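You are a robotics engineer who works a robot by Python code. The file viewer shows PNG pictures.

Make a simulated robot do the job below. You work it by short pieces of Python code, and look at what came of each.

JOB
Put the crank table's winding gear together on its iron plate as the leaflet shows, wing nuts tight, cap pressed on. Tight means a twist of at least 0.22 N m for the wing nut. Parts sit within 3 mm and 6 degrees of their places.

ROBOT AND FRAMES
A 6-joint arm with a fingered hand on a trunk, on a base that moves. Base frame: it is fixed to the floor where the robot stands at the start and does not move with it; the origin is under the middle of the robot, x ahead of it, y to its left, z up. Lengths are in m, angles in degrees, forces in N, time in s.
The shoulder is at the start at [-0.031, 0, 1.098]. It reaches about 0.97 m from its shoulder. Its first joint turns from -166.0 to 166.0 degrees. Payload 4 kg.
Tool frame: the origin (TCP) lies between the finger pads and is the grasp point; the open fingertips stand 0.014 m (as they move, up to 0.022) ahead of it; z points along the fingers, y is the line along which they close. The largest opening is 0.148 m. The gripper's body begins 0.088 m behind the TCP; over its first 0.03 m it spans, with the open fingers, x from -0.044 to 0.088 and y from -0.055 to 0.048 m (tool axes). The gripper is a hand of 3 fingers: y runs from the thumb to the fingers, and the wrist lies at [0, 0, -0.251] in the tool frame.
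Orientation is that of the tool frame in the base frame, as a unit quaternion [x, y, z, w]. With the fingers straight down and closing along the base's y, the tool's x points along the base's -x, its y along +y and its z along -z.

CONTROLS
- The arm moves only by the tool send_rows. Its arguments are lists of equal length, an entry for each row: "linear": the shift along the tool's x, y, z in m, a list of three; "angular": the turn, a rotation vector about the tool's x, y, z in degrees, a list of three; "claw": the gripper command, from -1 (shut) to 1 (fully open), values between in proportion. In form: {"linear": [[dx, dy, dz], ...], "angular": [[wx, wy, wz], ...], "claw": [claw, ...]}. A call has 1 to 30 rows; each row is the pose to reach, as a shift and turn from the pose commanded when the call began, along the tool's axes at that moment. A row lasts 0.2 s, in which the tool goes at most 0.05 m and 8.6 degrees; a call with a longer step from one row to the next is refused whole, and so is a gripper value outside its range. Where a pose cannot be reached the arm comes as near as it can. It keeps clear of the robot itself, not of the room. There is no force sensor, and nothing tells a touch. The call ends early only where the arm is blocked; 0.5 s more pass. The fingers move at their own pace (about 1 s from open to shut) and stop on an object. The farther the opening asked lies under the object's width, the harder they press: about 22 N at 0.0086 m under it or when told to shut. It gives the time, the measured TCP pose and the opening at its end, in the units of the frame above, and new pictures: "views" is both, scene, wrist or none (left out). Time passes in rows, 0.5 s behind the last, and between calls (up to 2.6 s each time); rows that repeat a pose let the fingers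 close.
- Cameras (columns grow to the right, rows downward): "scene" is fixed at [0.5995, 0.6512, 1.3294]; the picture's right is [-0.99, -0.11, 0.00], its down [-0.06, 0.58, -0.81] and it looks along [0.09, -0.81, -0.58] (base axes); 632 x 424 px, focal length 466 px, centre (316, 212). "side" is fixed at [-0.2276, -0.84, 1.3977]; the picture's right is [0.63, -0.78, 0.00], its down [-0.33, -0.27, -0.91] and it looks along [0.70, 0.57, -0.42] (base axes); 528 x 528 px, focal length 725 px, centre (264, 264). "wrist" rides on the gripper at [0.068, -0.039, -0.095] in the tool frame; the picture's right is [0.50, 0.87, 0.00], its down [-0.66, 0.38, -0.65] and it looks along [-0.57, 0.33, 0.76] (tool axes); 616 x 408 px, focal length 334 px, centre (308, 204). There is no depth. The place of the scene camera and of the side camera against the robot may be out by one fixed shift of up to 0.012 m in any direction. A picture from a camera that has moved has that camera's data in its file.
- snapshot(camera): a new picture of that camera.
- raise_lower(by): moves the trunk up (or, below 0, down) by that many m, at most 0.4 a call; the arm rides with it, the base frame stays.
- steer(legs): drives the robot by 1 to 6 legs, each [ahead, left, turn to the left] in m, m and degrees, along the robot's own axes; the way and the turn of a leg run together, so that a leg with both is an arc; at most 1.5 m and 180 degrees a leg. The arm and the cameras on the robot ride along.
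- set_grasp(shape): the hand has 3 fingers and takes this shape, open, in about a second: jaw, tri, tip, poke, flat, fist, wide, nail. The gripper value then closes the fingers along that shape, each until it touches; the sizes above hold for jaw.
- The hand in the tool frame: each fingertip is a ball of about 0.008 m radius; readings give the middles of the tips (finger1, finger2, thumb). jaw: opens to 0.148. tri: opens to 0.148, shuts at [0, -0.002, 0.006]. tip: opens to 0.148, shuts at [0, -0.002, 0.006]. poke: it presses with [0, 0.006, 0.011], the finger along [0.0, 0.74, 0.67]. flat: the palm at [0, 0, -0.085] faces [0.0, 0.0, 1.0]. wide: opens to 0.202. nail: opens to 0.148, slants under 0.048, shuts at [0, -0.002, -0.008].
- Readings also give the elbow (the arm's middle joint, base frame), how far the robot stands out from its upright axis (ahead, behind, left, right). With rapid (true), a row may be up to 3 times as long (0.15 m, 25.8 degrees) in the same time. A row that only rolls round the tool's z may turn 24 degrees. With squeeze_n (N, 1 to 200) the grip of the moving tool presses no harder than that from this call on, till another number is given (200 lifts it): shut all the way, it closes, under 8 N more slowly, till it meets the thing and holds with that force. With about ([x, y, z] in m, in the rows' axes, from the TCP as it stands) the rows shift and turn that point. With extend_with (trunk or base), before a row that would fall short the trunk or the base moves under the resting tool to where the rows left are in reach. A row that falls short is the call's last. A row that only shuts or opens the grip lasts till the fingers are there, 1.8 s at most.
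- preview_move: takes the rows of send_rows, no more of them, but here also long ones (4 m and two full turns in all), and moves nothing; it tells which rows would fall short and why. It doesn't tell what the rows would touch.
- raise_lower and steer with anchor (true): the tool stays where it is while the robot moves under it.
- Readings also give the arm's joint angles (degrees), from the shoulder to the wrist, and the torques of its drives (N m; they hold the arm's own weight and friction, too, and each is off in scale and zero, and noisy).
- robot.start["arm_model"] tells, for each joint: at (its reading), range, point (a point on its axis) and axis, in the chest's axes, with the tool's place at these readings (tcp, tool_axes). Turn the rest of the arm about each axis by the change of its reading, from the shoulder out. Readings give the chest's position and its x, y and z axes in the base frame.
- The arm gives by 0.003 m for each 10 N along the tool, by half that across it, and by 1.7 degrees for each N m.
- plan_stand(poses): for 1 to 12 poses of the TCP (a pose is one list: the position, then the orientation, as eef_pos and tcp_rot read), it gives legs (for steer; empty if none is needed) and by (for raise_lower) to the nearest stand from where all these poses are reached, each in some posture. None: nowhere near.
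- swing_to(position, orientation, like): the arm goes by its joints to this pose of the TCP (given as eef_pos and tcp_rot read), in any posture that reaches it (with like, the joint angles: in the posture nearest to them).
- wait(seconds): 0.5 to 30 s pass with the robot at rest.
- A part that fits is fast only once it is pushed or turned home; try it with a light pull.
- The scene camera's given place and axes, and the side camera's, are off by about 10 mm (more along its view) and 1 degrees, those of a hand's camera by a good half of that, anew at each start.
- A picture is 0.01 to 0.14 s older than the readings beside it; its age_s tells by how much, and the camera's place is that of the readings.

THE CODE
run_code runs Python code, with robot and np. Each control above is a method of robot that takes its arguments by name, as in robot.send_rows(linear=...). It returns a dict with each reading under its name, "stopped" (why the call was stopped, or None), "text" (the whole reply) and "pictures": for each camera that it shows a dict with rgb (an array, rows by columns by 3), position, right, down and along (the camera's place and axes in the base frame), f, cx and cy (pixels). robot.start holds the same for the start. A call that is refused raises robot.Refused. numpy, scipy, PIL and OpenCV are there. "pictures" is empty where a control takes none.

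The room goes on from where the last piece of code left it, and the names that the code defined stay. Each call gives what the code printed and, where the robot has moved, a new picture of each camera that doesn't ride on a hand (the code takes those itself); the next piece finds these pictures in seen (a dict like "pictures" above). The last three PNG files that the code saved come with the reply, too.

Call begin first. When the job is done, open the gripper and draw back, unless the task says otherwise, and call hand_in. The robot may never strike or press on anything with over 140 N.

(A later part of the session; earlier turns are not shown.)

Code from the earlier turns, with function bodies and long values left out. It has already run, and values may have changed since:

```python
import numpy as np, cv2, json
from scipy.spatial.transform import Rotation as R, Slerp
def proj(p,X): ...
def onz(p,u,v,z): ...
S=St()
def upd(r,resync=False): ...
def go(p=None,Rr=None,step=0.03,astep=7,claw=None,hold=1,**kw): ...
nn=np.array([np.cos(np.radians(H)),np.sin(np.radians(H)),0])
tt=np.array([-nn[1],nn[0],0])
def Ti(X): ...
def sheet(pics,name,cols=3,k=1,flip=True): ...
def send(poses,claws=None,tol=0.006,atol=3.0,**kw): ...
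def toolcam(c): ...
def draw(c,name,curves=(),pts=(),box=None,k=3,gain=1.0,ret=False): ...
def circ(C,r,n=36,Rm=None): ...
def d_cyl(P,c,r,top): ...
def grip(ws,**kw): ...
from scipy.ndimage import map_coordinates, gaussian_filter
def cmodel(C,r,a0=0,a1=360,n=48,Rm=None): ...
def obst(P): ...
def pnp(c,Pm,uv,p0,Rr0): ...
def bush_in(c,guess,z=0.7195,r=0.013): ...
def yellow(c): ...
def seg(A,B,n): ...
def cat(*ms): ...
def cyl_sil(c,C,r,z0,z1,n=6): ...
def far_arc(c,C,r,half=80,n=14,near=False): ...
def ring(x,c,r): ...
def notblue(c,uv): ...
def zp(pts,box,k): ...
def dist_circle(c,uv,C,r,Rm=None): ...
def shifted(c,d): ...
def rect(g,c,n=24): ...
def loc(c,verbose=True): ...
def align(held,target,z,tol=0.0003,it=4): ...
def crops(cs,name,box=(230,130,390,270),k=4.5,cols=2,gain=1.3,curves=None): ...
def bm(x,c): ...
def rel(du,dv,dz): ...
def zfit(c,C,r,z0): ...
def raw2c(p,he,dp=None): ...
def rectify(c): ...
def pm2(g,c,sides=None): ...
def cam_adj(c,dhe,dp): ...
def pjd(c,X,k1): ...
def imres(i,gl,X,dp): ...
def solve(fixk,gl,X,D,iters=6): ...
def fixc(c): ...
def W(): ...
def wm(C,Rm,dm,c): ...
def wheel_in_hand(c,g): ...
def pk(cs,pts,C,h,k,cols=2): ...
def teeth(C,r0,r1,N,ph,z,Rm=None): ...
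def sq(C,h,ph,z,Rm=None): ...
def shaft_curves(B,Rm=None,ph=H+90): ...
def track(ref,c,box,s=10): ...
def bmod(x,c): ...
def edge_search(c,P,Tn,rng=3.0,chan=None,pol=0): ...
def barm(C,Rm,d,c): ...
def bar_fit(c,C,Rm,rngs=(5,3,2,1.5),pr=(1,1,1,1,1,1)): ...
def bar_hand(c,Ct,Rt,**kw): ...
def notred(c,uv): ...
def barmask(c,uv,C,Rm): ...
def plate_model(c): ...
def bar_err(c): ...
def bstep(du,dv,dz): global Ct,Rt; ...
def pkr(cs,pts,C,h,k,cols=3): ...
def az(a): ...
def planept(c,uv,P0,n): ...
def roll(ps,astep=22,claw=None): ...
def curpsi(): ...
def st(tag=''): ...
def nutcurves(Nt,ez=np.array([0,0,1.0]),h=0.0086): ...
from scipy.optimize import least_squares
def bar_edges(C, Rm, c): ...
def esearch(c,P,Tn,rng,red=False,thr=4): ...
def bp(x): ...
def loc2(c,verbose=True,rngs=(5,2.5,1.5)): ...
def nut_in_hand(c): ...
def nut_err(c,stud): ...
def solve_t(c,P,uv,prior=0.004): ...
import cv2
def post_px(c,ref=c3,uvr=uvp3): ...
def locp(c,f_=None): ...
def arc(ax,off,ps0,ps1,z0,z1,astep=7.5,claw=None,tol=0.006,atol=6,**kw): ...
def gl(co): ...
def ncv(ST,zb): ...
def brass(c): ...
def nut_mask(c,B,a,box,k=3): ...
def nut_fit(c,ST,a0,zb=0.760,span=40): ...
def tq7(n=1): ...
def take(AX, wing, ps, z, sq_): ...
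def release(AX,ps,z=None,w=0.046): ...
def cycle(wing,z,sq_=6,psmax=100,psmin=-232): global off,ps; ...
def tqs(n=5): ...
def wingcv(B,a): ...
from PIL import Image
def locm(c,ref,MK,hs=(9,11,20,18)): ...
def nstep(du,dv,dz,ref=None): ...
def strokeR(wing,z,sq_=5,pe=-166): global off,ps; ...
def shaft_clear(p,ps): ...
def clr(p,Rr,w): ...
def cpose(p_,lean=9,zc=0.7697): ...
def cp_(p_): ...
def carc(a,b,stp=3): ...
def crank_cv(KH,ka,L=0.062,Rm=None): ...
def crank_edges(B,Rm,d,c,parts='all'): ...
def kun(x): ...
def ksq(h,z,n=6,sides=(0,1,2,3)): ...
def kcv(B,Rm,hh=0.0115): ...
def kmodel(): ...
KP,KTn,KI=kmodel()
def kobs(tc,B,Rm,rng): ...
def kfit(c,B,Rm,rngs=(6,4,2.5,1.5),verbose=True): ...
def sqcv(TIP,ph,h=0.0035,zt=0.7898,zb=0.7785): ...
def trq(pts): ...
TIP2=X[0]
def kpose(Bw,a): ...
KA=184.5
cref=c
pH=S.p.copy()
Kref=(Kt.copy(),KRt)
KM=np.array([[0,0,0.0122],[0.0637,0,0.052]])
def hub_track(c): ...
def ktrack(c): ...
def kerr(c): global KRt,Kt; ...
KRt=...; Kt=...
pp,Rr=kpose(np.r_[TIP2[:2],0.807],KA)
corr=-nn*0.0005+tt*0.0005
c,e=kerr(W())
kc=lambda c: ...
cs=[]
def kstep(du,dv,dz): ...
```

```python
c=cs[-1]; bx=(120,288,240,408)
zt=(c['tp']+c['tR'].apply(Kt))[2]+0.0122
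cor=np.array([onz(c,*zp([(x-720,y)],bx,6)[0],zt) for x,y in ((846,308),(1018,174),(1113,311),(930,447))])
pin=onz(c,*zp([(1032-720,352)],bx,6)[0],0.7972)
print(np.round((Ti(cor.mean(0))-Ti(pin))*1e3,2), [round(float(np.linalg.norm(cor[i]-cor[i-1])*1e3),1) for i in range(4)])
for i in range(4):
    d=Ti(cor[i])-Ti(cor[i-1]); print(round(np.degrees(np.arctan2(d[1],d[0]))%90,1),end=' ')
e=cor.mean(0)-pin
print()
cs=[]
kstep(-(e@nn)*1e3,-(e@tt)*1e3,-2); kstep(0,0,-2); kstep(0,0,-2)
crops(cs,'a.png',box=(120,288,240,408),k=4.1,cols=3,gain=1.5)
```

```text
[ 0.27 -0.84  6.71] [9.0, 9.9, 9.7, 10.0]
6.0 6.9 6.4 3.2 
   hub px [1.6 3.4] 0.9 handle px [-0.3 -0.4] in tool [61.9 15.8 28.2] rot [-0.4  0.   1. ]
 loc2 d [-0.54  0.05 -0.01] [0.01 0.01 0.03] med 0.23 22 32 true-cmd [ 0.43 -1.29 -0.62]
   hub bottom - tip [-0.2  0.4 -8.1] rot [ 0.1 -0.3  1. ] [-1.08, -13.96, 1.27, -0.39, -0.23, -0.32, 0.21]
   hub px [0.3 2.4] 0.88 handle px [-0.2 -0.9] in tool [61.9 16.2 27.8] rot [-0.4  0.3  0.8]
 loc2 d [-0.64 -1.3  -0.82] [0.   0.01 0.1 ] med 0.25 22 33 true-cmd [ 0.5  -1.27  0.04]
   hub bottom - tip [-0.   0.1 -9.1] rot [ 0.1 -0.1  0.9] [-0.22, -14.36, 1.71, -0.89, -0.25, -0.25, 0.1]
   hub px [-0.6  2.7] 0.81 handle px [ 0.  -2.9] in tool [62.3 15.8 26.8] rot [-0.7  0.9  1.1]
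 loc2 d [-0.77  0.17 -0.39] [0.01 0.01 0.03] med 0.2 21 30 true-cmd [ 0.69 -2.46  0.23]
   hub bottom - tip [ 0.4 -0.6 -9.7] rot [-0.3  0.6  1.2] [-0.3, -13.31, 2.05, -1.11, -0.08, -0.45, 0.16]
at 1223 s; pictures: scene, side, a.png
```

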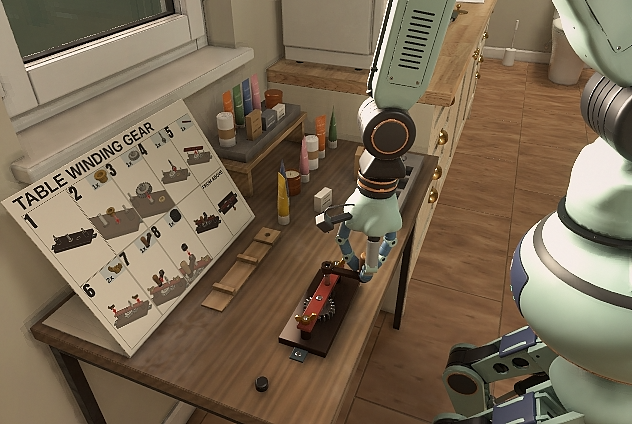

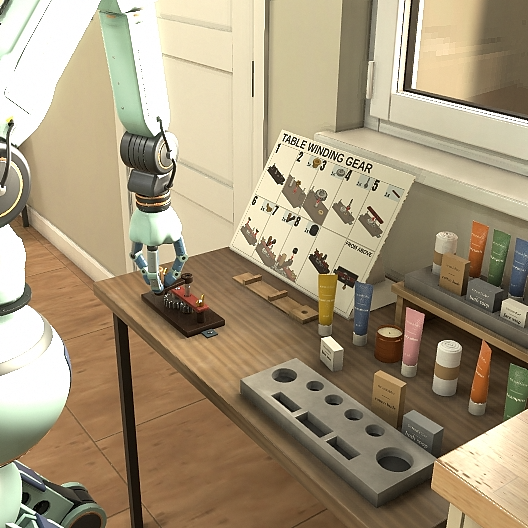

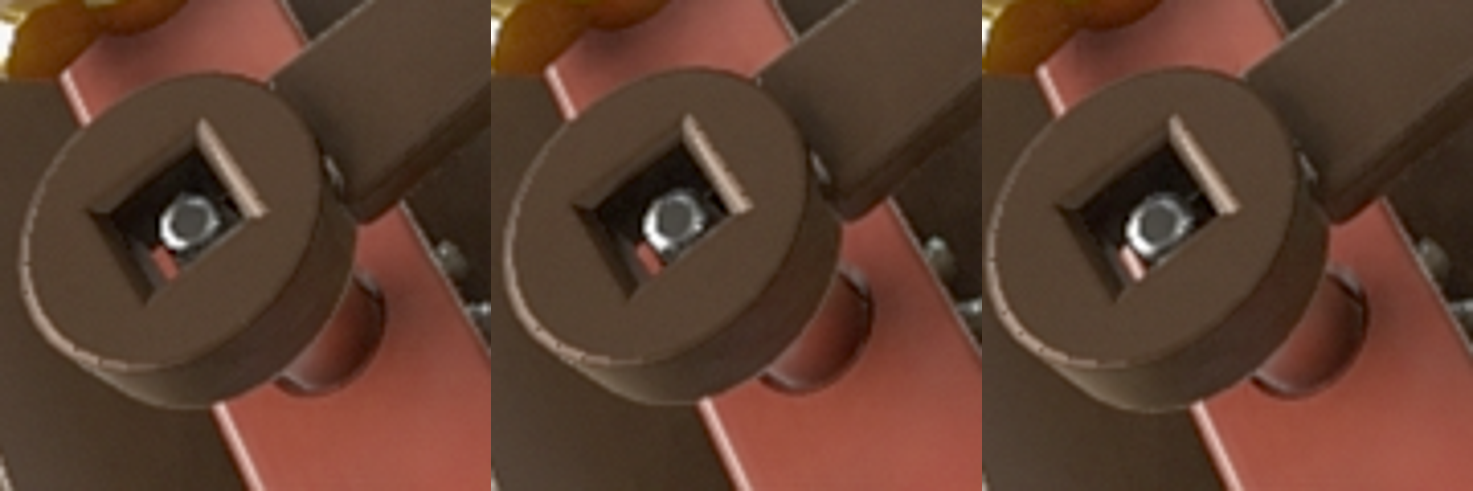

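```python
cst=list(cs)
kstep(0,0,2.0)
def gam(c,box,k,g=0.5):
    im=Image.fromarray((255*(c['rgb']/255.0)**g).astype(np.uint8)).crop(box); return np.asarray(im.resize((int((box[2]-box[0])*k),int((box[3]-box[1])*k)),Image.LANCZOS))
bx=(135,312,195,368)
Image.fromarray(np.vstack([np.hstack([gam(c,bx,11) for c in cs[:2]]),np.hstack([gam(c,bx,11) for c in cs[2:4]])])).save('a.png')
```

```text
hub px [1.5 3.4] 0.89 handle px [-0.4 -0.7] in tool [61.9 15.8 28.1] rot [-0.5  0.1  1. ]
 loc2 d [-0.41 -1.04 -0.47] [0.01 0.01 0.22] med 0.25 23 33 true-cmd [ 0.45 -1.95 -0.4 ]
   hub bottom - tip [-0.2 -0.1 -9.8] rot [ 0.  -0.3  1.2] [-1.22, -14.73, 1.48, -1.56, -0.11, -0.17, 0.16]
at 1224 s; pictures: scene, side, a.png
```

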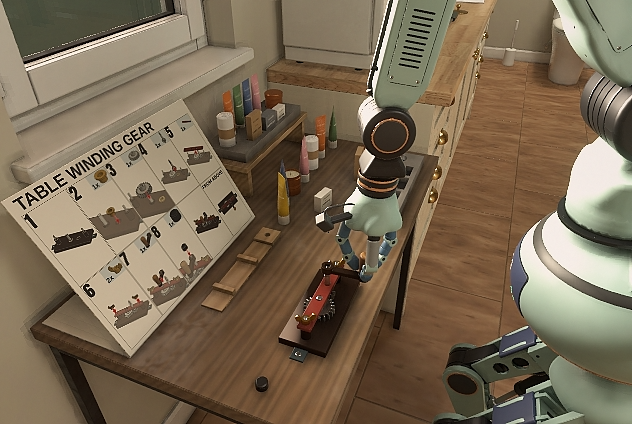

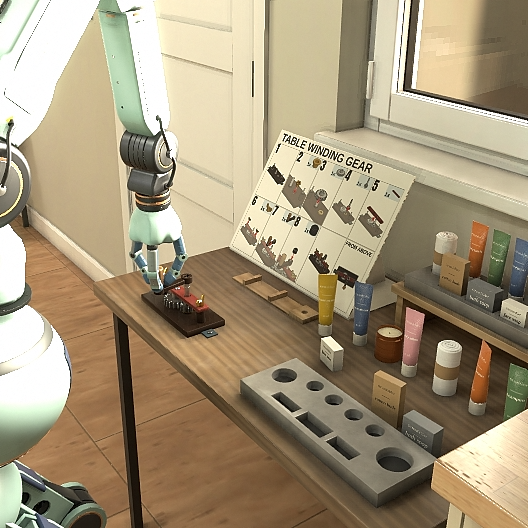

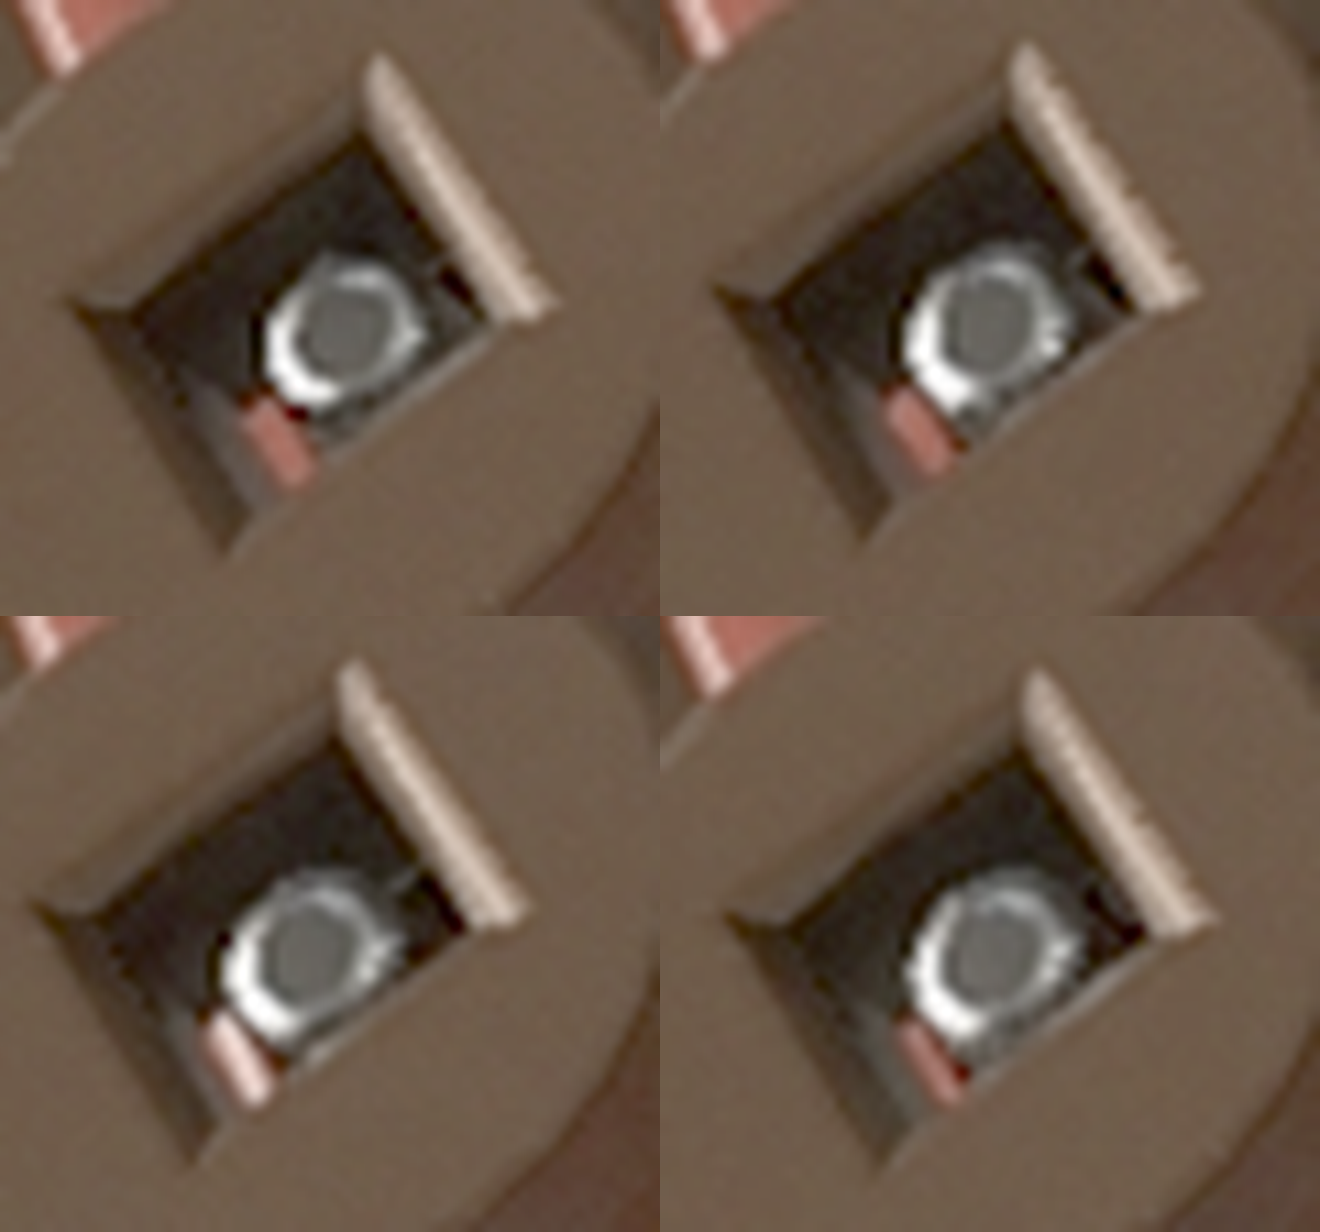

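```python
def hub_off(c,corners,pin,bx,k,zt,o=(0,0)):
    cor=np.array([onz(c,*zp([(x-o[0],y-o[1])],bx,k)[0],zt) for x,y in corners]); p=onz(c,*zp([(pin[0]-o[0],pin[1]-o[1])],bx,k)[0],0.7972)
    return np.round((Ti(cor.mean(0))-Ti(p))*1e3,2)
print(hub_off(cs[1],[(712,286),(1026,42),(1200,290),(862,548)],(987,322),bx,11,0.8010,(660,0)))
print(hub_off(cs[2],[(30,904),(352,658),(530,912),(196,1166)],(306,953),bx,11,0.8010,(0,616)))
print(hub_off(cs[3],[(724,912),(1037,670),(1214,920),(878,1168)],(995,955),bx,11,0.8005,(660,616)))
cs=[]
kstep(-0.8,0.2,0); kstep(0,0,-2)
Image.fromarray(np.hstack([gam(c,bx,11) for c in cs[:2]])).save('a.png')
```

```text
[-0.24  0.26  3.8 ]
[-0.57  0.1   3.8 ]
[-0.34 -0.07  3.3 ]
   hub px [1.3 2.7] 0.89 handle px [-0.3 -0.7] in tool [61.8 16.  28.1] rot [-0.4  0.1  0.9]
 loc2 d [-0.4  -0.75 -0.24] [0.   0.   0.11] med 0.26 22 33 true-cmd [ 1.08 -1.6  -0.06]
   hub bottom - tip [-0.4  0.1 -9.5] rot [ 0.1 -0.3  0.9] [-1.17, -13.28, 1.21, -1.06, -0.09, -0.3, 0.08]
   hub px [0.5 2.5] 0.89 handle px [-0.2 -1. ] in tool [61.9 16.1 27.8] rot [-0.4  0.3  0.8]
 loc2 d [-0.63  0.67 -0.59] [0.01 0.   0.2 ] med 0.22 23 31 true-cmd [ 0.14 -1.59 -0.1 ]
   hub bottom - tip [ -1.2   0.1 -11.1] rot [ 0.2 -0.   0.9] [-1.09, -13.56, 1.8, -0.38, -0.01, -0.31, 0.14]
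at 1225 s; pictures: scene, side, a.png
```

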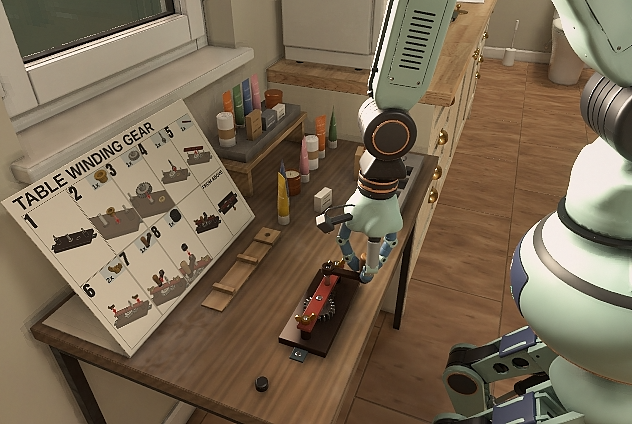

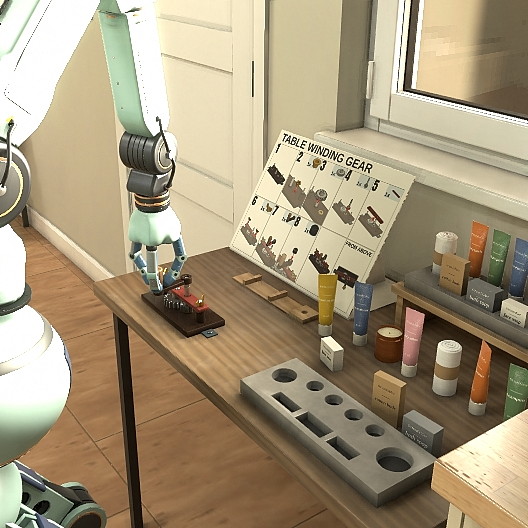

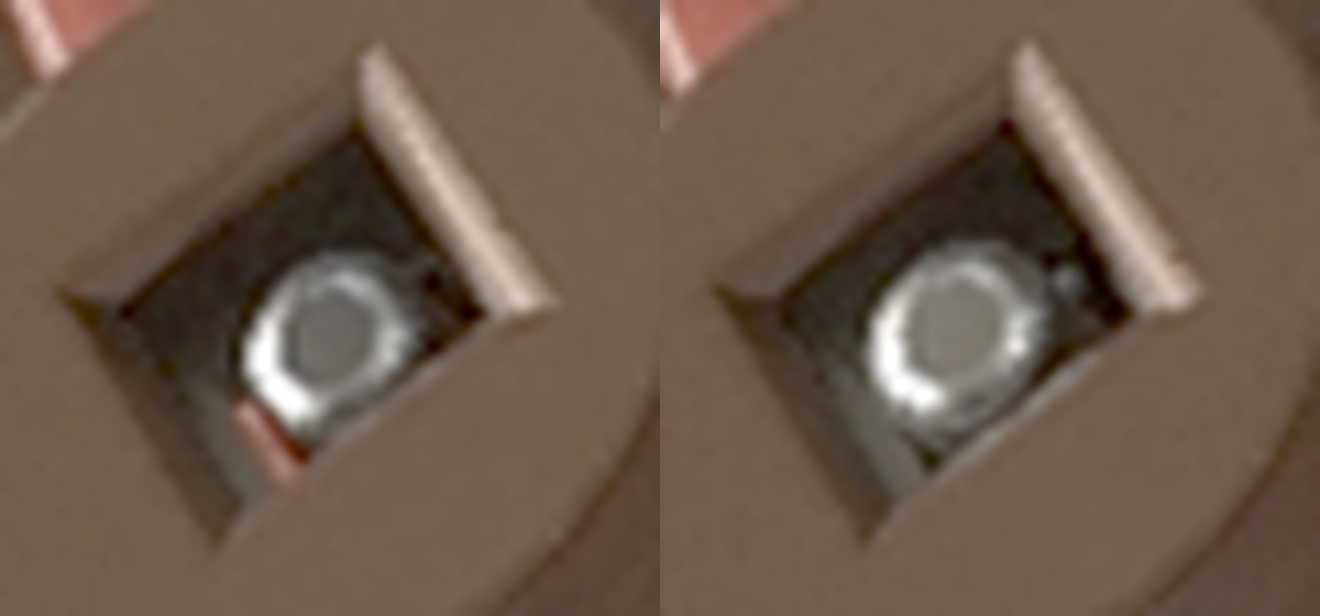

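```python
print(hub_off(cs[1],[(712,284),(1028,40),(1203,292),(866,548)],(953,330),bx,11,0.7995,(660,0)))
pS=S.p.copy()
go(S.p+nn*0.0008+[0,0,0.006],S.R,step=0.002)
go(S.p+[0,0,0.012],S.R,step=0.004)
go(S.p+tt*0.024+nn*0.008,S.R,step=0.008)
go(S.p-[0,0,0.02],S.R,step=0.006,hold=2)
c,e=kerr(W()); cA=c
draw(c,'a.png',sqcv(TIP2,4.5),box=(90,215,230,385),k=6.5,gain=1.4)
```

```text
[-0.89 -0.03  2.3 ]
   hub px [2.4 4.7] 0.93 handle px [-0.4 -0.2] in tool [62.  15.4 28.3] rot [-0.5 -0.   1.3]
 loc2 d [0.77 0.03 0.14] [0.   0.46 0.24] med 0.22 36 53 true-cmd [ 0.55 -0.53  0.5 ]
   hub bottom - tip [  7.6  25.9 -13.6] rot [ 0.1 -0.9  1.5] [-1.04, -14.09, 1.71, -1.47, -0.19, -0.43, 0.24]
at 1230 s; pictures: scene, side, a.png
```

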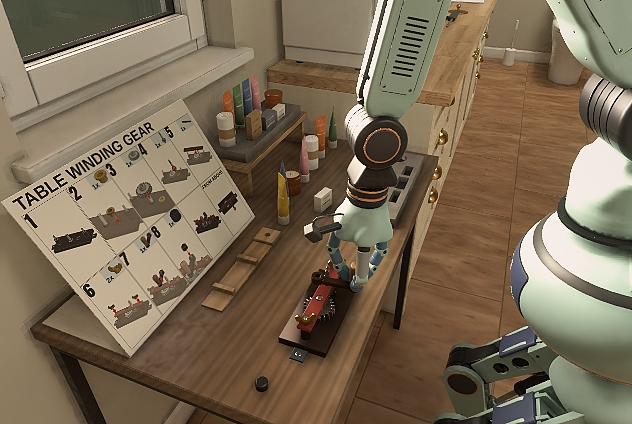

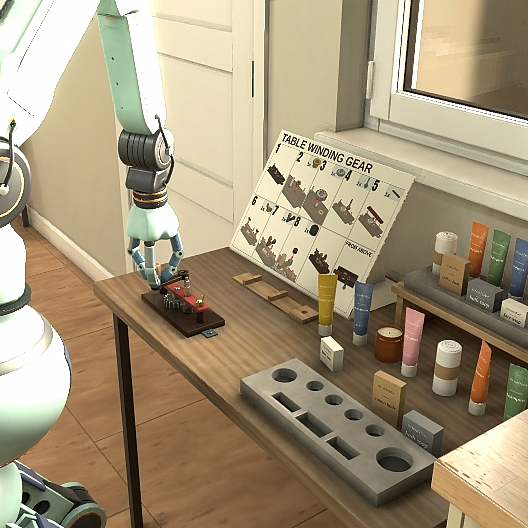

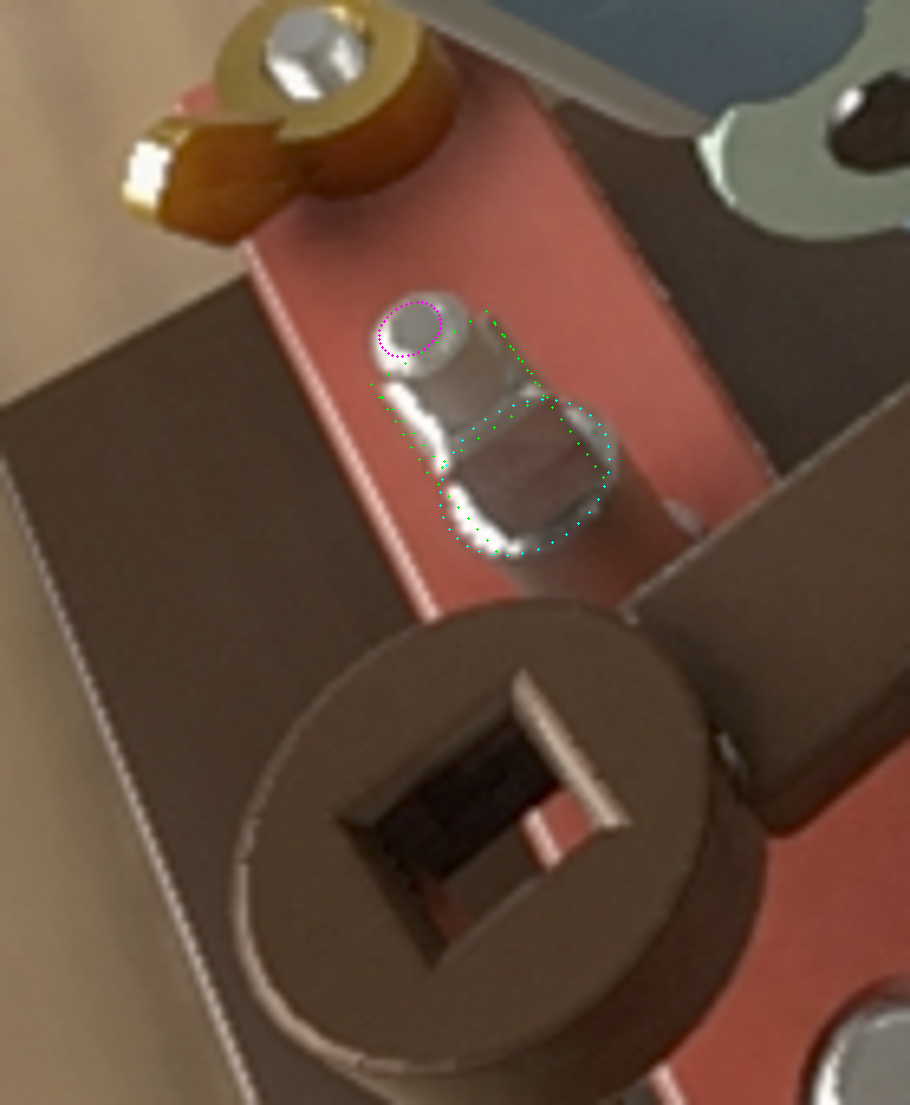

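```python
go(S.p+[0,0,0.02],S.R,step=0.006)
pp,Rr=kpose(np.r_[TIP2[:2],0.803],KA)
go(pp-nn*0.0012+tt*0.0012,Rr,step=0.008,hold=2); c,e=kerr(W()); cs=[c]
tgt_=-nn*0.0007+tt*0.0000
def kgo(e,z,g=1.0):
    d=(tgt_-e)*g; return kstep(d@nn*1e3,d@tt*1e3,(z*1e-3-e[2])*1e3)
e=kgo(e,-2); e=kgo(e,-7,0.7); e=kgo(e,-10,0.7); e=kstep(0,0,-2.5)
Image.fromarray(np.vstack([np.hstack([gam(c,bx,11) for c in cs[1:3]]),np.hstack([gam(c,bx,11) for c in cs[3:5]])])).save('a.png')
```

```text
hub px [2.4 4.8] 0.92 handle px [-0.4 -0. ] in tool [62.  15.4 28.4] rot [-0.5 -0.1  1.3]
 loc2 d [-1.58  1.23 -0.24] [0.01 0.   0.01] med 0.22 22 28 true-cmd [ 0.44 -1.09 -0.06]
   hub bottom - tip [-1.   0.6  5.2] rot [-0.1 -0.5  0.4] [-0.45, -13.37, 2.1, -1.39, -0.26, -0.29, 0.19]
   hub px [2.6 5.1] 0.92 handle px [-0.3 -0.1] in tool [62.1 15.2 28.3] rot [-0.5 -0.   1.4]
 loc2 d [-0.78 -0.84  0.01] [0.01 0.01 0.12] med 0.21 23 29 true-cmd [ 0.19 -1.24 -0.48]
   hub bottom - tip [-0.9  0.  -2.3] rot [ 0.  -0.4  0.5] [-0.26, -13.54, 1.26, -1.71, -0.2, -0.4, 0.14]
   hub px [2.5 4.7] 0.9 handle px [-0.2 -0.1] in tool [62.  15.4 28.3] rot [-0.5 -0.   1.3]
 loc2 d [ 0.4  -0.08 -0.16] [0.01 0.01 0.24] med 0.23 23 31 true-cmd [-0.05 -1.32 -0.62]
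   hub bottom - tip [-1.1 -0.1 -7.2] rot [-0.  -0.4  0.5] [-0.61, -13.92, 1.54, -1.82, -0.13, -0.21, 0.16]
   hub px [2.2 5.3] 0.85 handle px [-0.2 -0.9] in tool [62.2 15.1 27.9] rot [-0.6  0.2  1.6]
 loc2 d [-0.13 -0.34 -0.01] [0.01 0.01 0.14] med 0.23 23 34 true-cmd [ 0.85 -1.08 -0.31]
   hub bottom - tip [ 0.2  0.5 -9.1] rot [-0.2 -0.1  0.7] [-1.17, -14.62, 2.07, -1.73, -0.12, -0.29, 0.11]
   hub px [0.4 3.6] 0.79 handle px [ 0.9 -3.6] in tool [62.4 15.1 26.5] rot [-0.8  1.1  1.6]
 loc2 d [ 0.66 -0.79 -0.53] [0.01 0.34 0.23] med 0.22 22 36 true-cmd [ 1.23 -0.85  1.17]
   hub bottom - tip [ 0.6  0.7 -9.1] rot [-0.3  0.4  0.7] [-0.35, -12.89, 2.19, -1.18, -0.11, -0.37, 0.19]
at 1236 s; pictures: scene, side, a.png
```

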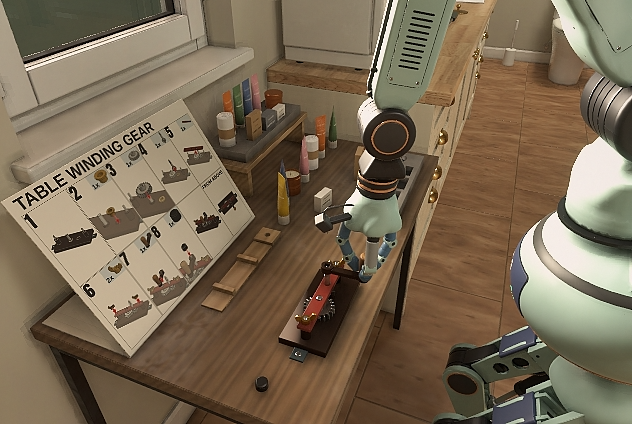

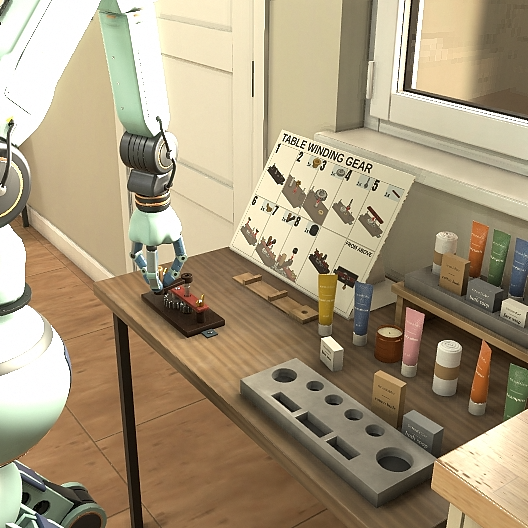

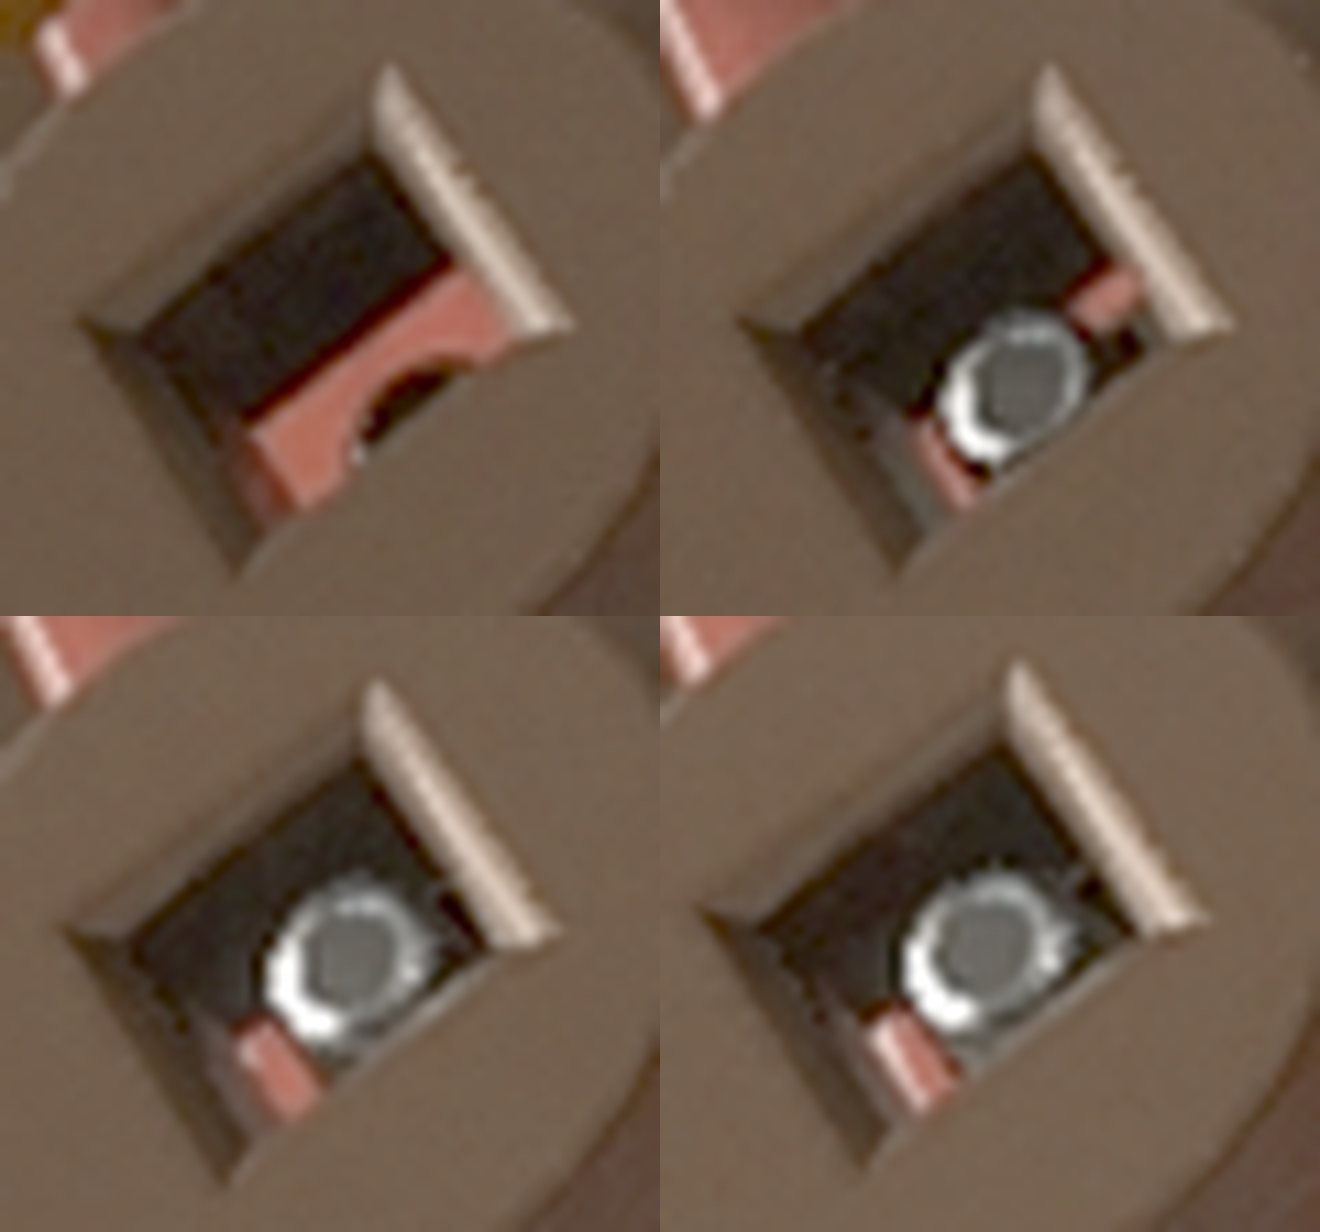

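```python
cs=[]
e=kstep(-1.6,-0.4,0.5)
e=kstep(0,0,-2.0)
Image.fromarray(np.hstack([gam(c,bx,11) for c in cs[:2]])).save('a.png')
```

```text
hub px [3.5 5.5] 0.83 handle px [ 1.  -3.1] in tool [62.2 14.3 27.2] rot [-0.9  0.6  2.1]
 loc2 d [-0.33 -0.5  -0.87] [0.01 0.01 0.03] med 0.23 24 30 true-cmd [ 0.54 -1.59 -0.6 ]
   hub bottom - tip [ -2.    0.2 -10.5] rot [-0.6  0.4  1.1] [0.08, -14.22, 1.69, -0.91, -0.17, -0.22, 0.09]
   hub px [2.7 5.3] 0.8 handle px [ 1.  -3.8] in tool [62.4 14.3 26.8] rot [-1.   0.8  2.2]
 loc2 d [-0.91 -0.09 -0.39] [0.01 0.   0.14] med 0.21 24 28 true-cmd [ 0.42 -1.7  -0.24]
   hub bottom - tip [ -2.1   0.2 -12. ] rot [-0.6  0.4  1.2] [-1.27, -13.64, 2.09, -0.79, -0.18, -0.21, 0.07]
at 1237 s; pictures: scene, side, a.png
```

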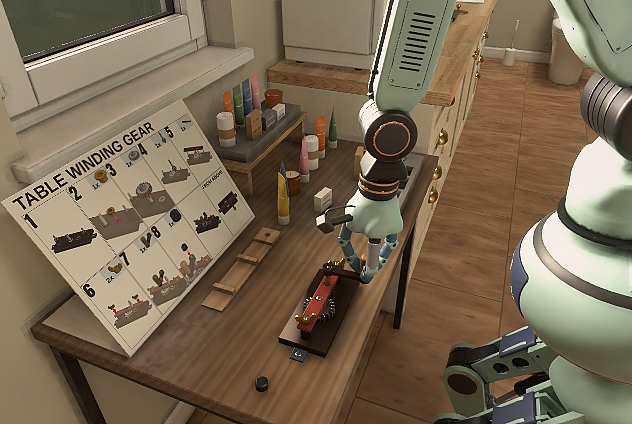

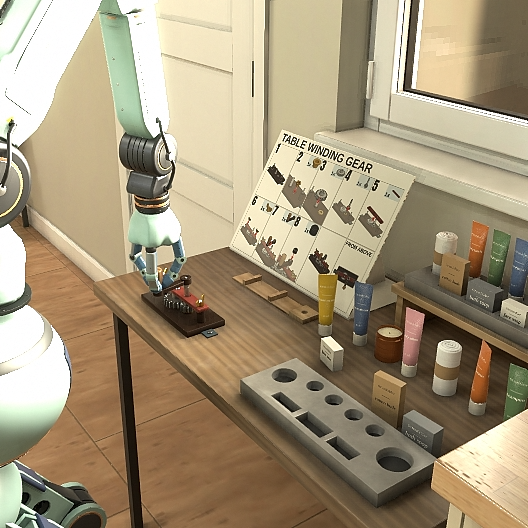

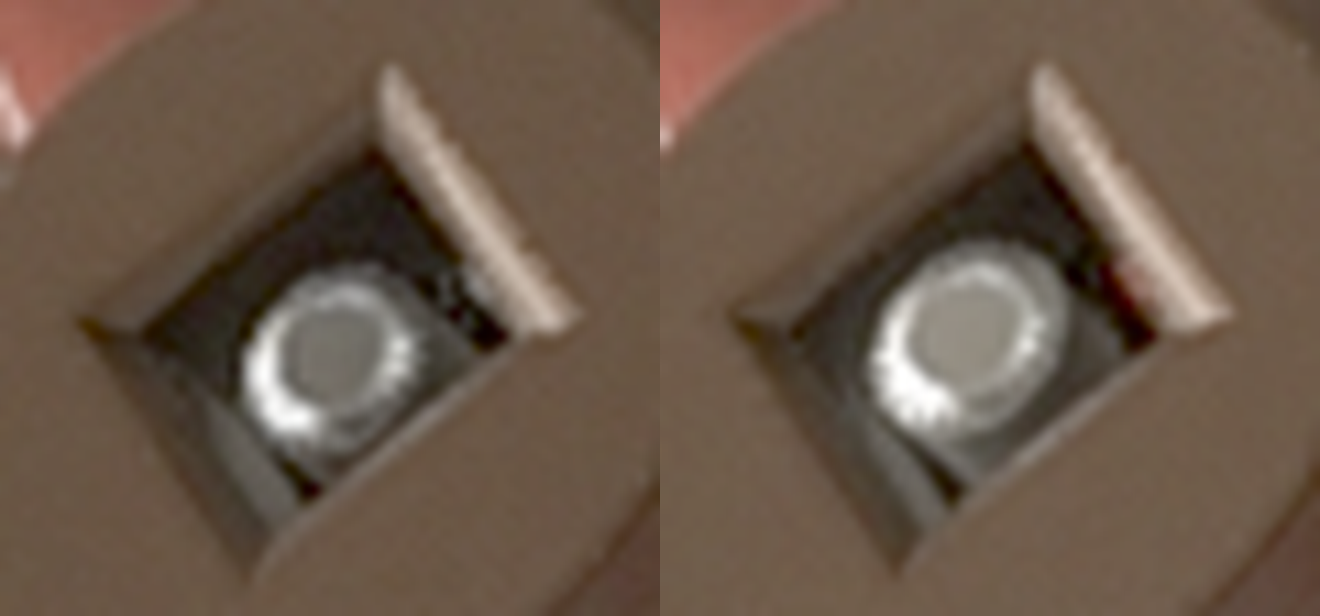

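```python
cs=[]
e=kstep(0.6,0,-2.0)
e=kstep(0,0,-2.5)
e=kstep(0,0,-2.5)
Image.fromarray(np.hstack([gam(c,(120,290,215,395),5.2,0.7) for c in cs[:3]])).save('a.png')
```

```text
hub px [2.7 5.2] 0.79 handle px [ 1.  -3.8] in tool [62.4 14.3 26.8] rot [-1.   0.8  2.2]
 loc2 d [ 0.43 -0.41 -0.48] [0.   0.   0.21] med 0.24 23 29 true-cmd [-0.09 -1.97 -0.2 ]
   hub bottom - tip [ -1.9  -0.  -13.9] rot [-0.6  0.5  1.3] [-1.29, -12.93, 1.26, -1.53, -0.19, -0.21, 0.1]
   hub px [2.5 2.6] 0.68 handle px [ 1.5 -4.4] in tool [61.8 14.9 26.8] rot [-0.9  0.8  1.6]
 loc2 d [-0.26 -0.93  1.21] [-0.    0.    0.15] med 0.28 22 30 true-cmd [ 0.23 -2.12  0.04]
   hub bottom - tip [ -1.9  -1.  -16.3] rot [-0.6  0.3  0.7] [-0.14, -13.42, 1.58, -1.1, -0.15, -0.23, 0.21]
   hub px [0.6 0.4] 0.49 handle px [ 2.  -4.3] in tool [61.7 15.8 26.5] rot [-0.6  1.   1. ]
 loc2 d [-0.66  0.09 -0.55] [0.   0.01 0.21] med 0.18 22 30 true-cmd [ 0.13 -1.38  0.26]
   hub bottom - tip [ -1.7  -1.1 -18.1] rot [-0.3  0.8  0.1] [-1.25, -14.37, 0.81, 0.02, -0.08, -0.21, 0.2]
at 1239 s; pictures: scene, side, a.png
```

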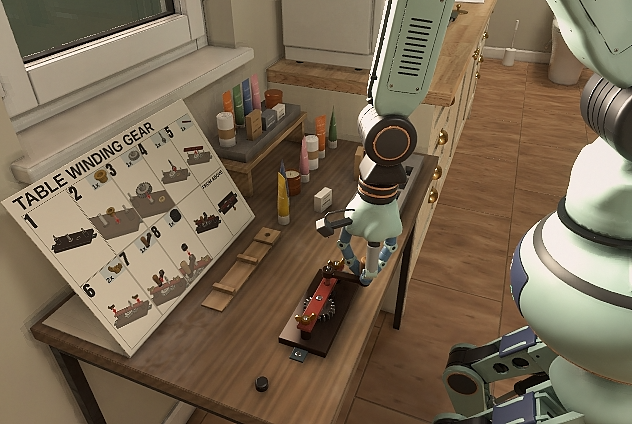

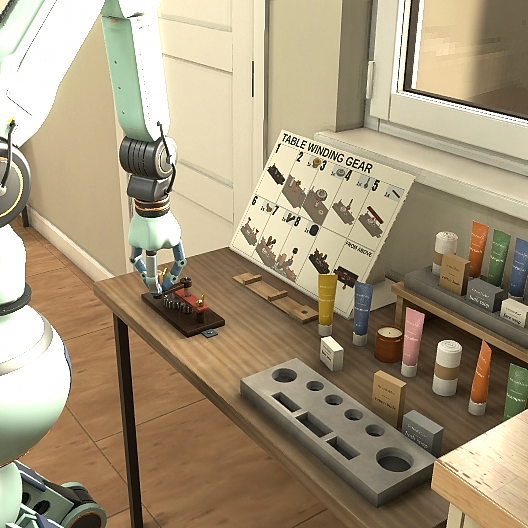

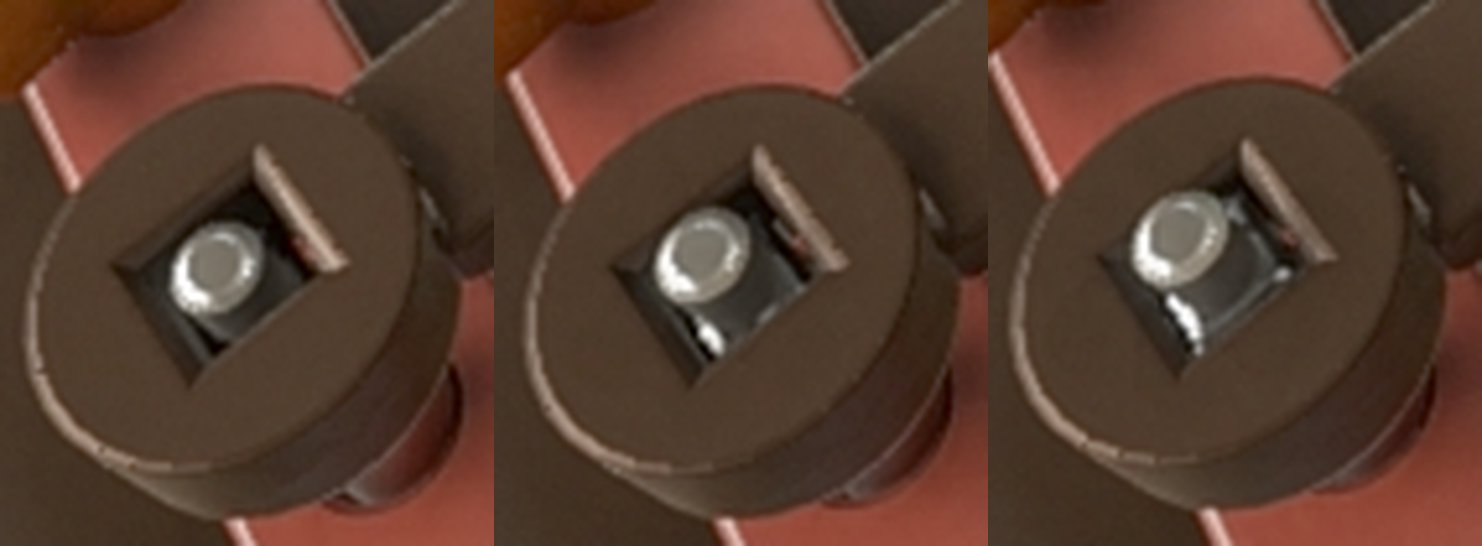

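```python
cs=[]
e=kstep(0.7,0.7,-1.5)
e=kstep(0,0,-1.5)
e=kstep(0,0,-1.2)
Image.fromarray(np.hstack([gam(c,(120,290,215,395),5.2,0.7) for c in cs[:3]])).save('a.png')
```

```text
hub px [0.1 1.3] 0.33 handle px [ 1.  -3.9] in tool [62.  15.8 26.6] rot [-0.7  1.   1. ]
 loc2 d [ 0.53 -0.52 -1.15] [0.01 0.01 0.17] med 0.24 25 32 true-cmd [ 0.39 -0.84  0.48]
   hub bottom - tip [ -0.6   0.1 -19.7] rot [-0.2  0.6  0.1] [-0.48, -13.8, 1.43, -0.82, -0.29, -0.32, 0.08]
   hub px [-1.7  0.4] 0.27 handle px [ 0.8 -5.7] in tool [62.2 16.  25.7] rot [-1.   1.5  1. ]
 loc2 d [ 0.19 -0.62 -0.21] [0.01 0.01 0.22] med 0.23 23 31 true-cmd [ 0.55 -1.78  0.14]
   hub bottom - tip [ -0.1  -0.9 -20.5] rot [-0.6  1.2  0.1] [-1.23, -13.9, 1.98, -0.69, -0.17, -0.42, 0.17]
   hub px [-2.7 -0.4] 0.25 handle px [ 5.4 -6. ] in tool [62.5 15.8 24.1] rot [-0.2  2.7  1. ]
 loc2 d [ 0.8   0.76 -0.61] [0.01 0.   0.17] med 0.21 22 31 true-cmd [-0.34 -2.22  0.72]
   hub bottom - tip [ -0.9  -1.1 -19.5] rot [0.3 2.4 0.1] [-1.49, -13.94, 1.92, -0.46, -0.19, -0.23, 0.15]
at 1241 s; pictures: scene, side, a.png
```

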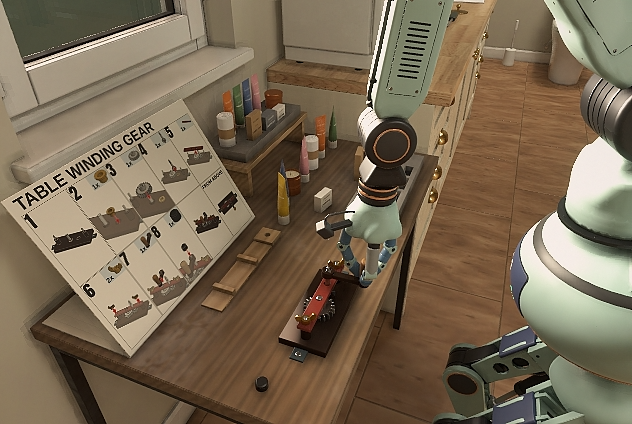

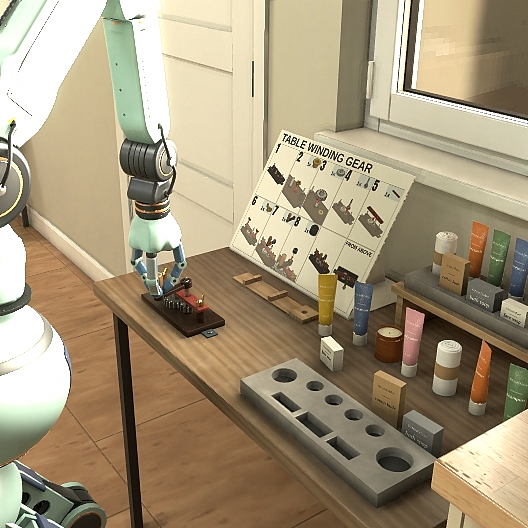

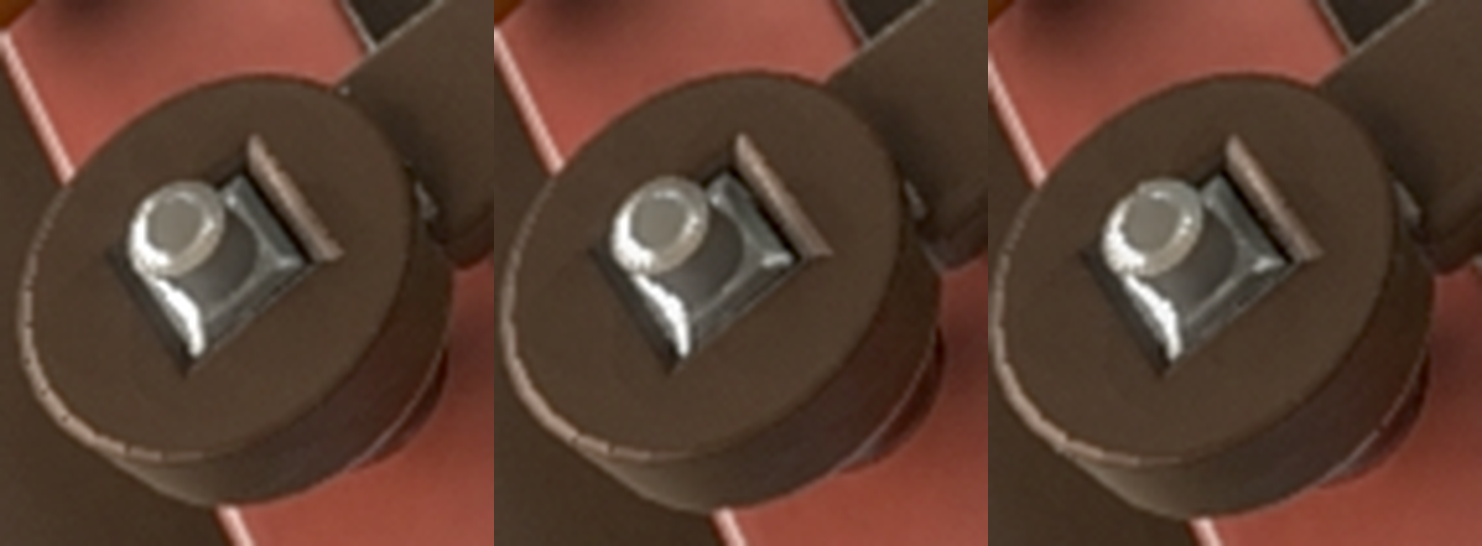

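```python
cs=[]
e=kstep(0,0.3,2.2)
AXS=S.p+S.R.apply(Kt)
def kturn(d,stp=2):
    n=max(1,int(np.ceil(abs(d)/stp))); p,Rr=S.p.copy(),S.R; poses=[]
    for i in range(1,n+1):
        Q=R.from_euler('z',d*i/n,degrees=True); poses.append((AXS+Q.apply(p-AXS),Q*Rr))
    send(poses+[poses[-1]],[S.claw]*(n+1)); c,e=kerr(W()); cs.append(c)
kturn(-6); kturn(-6)
ims_=[draw(c,None,sqcv(TIP2-nn*0.0005,0,h=0.0033)[:1],box=(120,290,215,395),k=5.2,gain=1.5,ret=True) for c in cs]
Image.fromarray(np.hstack([np.asarray(i) for i in ims_])).save('a.png')
sheet(cs,'b.png',cols=2,k=1.1,flip=False)
```

```text
hub px [0.2 3.2] 0.3 handle px [ 0.4 -4.4] in tool [62.4 15.2 26.3] rot [-1.   1.1  1.6]
 loc2 d [ 0.33 -0.68 -0.79] [0.   0.01 0.08] med 0.23 22 34 true-cmd [ 0.33 -2.28  0.34]
   hub bottom - tip [ -0.4  -0.3 -19.9] rot [-0.7  0.8  0.6] [-0.59, -13.44, 1.4, -1.16, -0.14, -0.1, 0.19]
   hub px [-1.4  1.4] 0.28 handle px [ 5.4 -3.9] in tool [62.6 15.5 24.9] rot [0.1 2.3 1.2]
 loc2 d [0.06 0.7  0.05] [0.01 0.55 0.24] med 0.15 26 33 true-cmd [ 1.17 -2.13  0.44]
   hub bottom - tip [  0.4  -0.2 -19. ] rot [ 0.7  1.5 -5.5] [-1.64, -14.28, 2.16, -0.75, -0.18, -0.4, 0.13]
   hub px [-1.4  1.6] 0.25 handle px [ 6.4 -3.1] in tool [62.6 15.5 24.9] rot [0.4 2.5 1.1]
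 loc2 d [0.54 0.73 0.42] [0.01 0.51 0.34] med 0.26 28 38 true-cmd [ 0.99 -1.87  0.61]
   hub bottom - tip [  0.3  -0.2 -18.8] rot [  1.3   1.5 -11.7] [-1.69, -14.2, 2.03, -0.91, -0.09, -0.31, 0.09]
at 1244 s; pictures: scene, side, a.png, b.png
```

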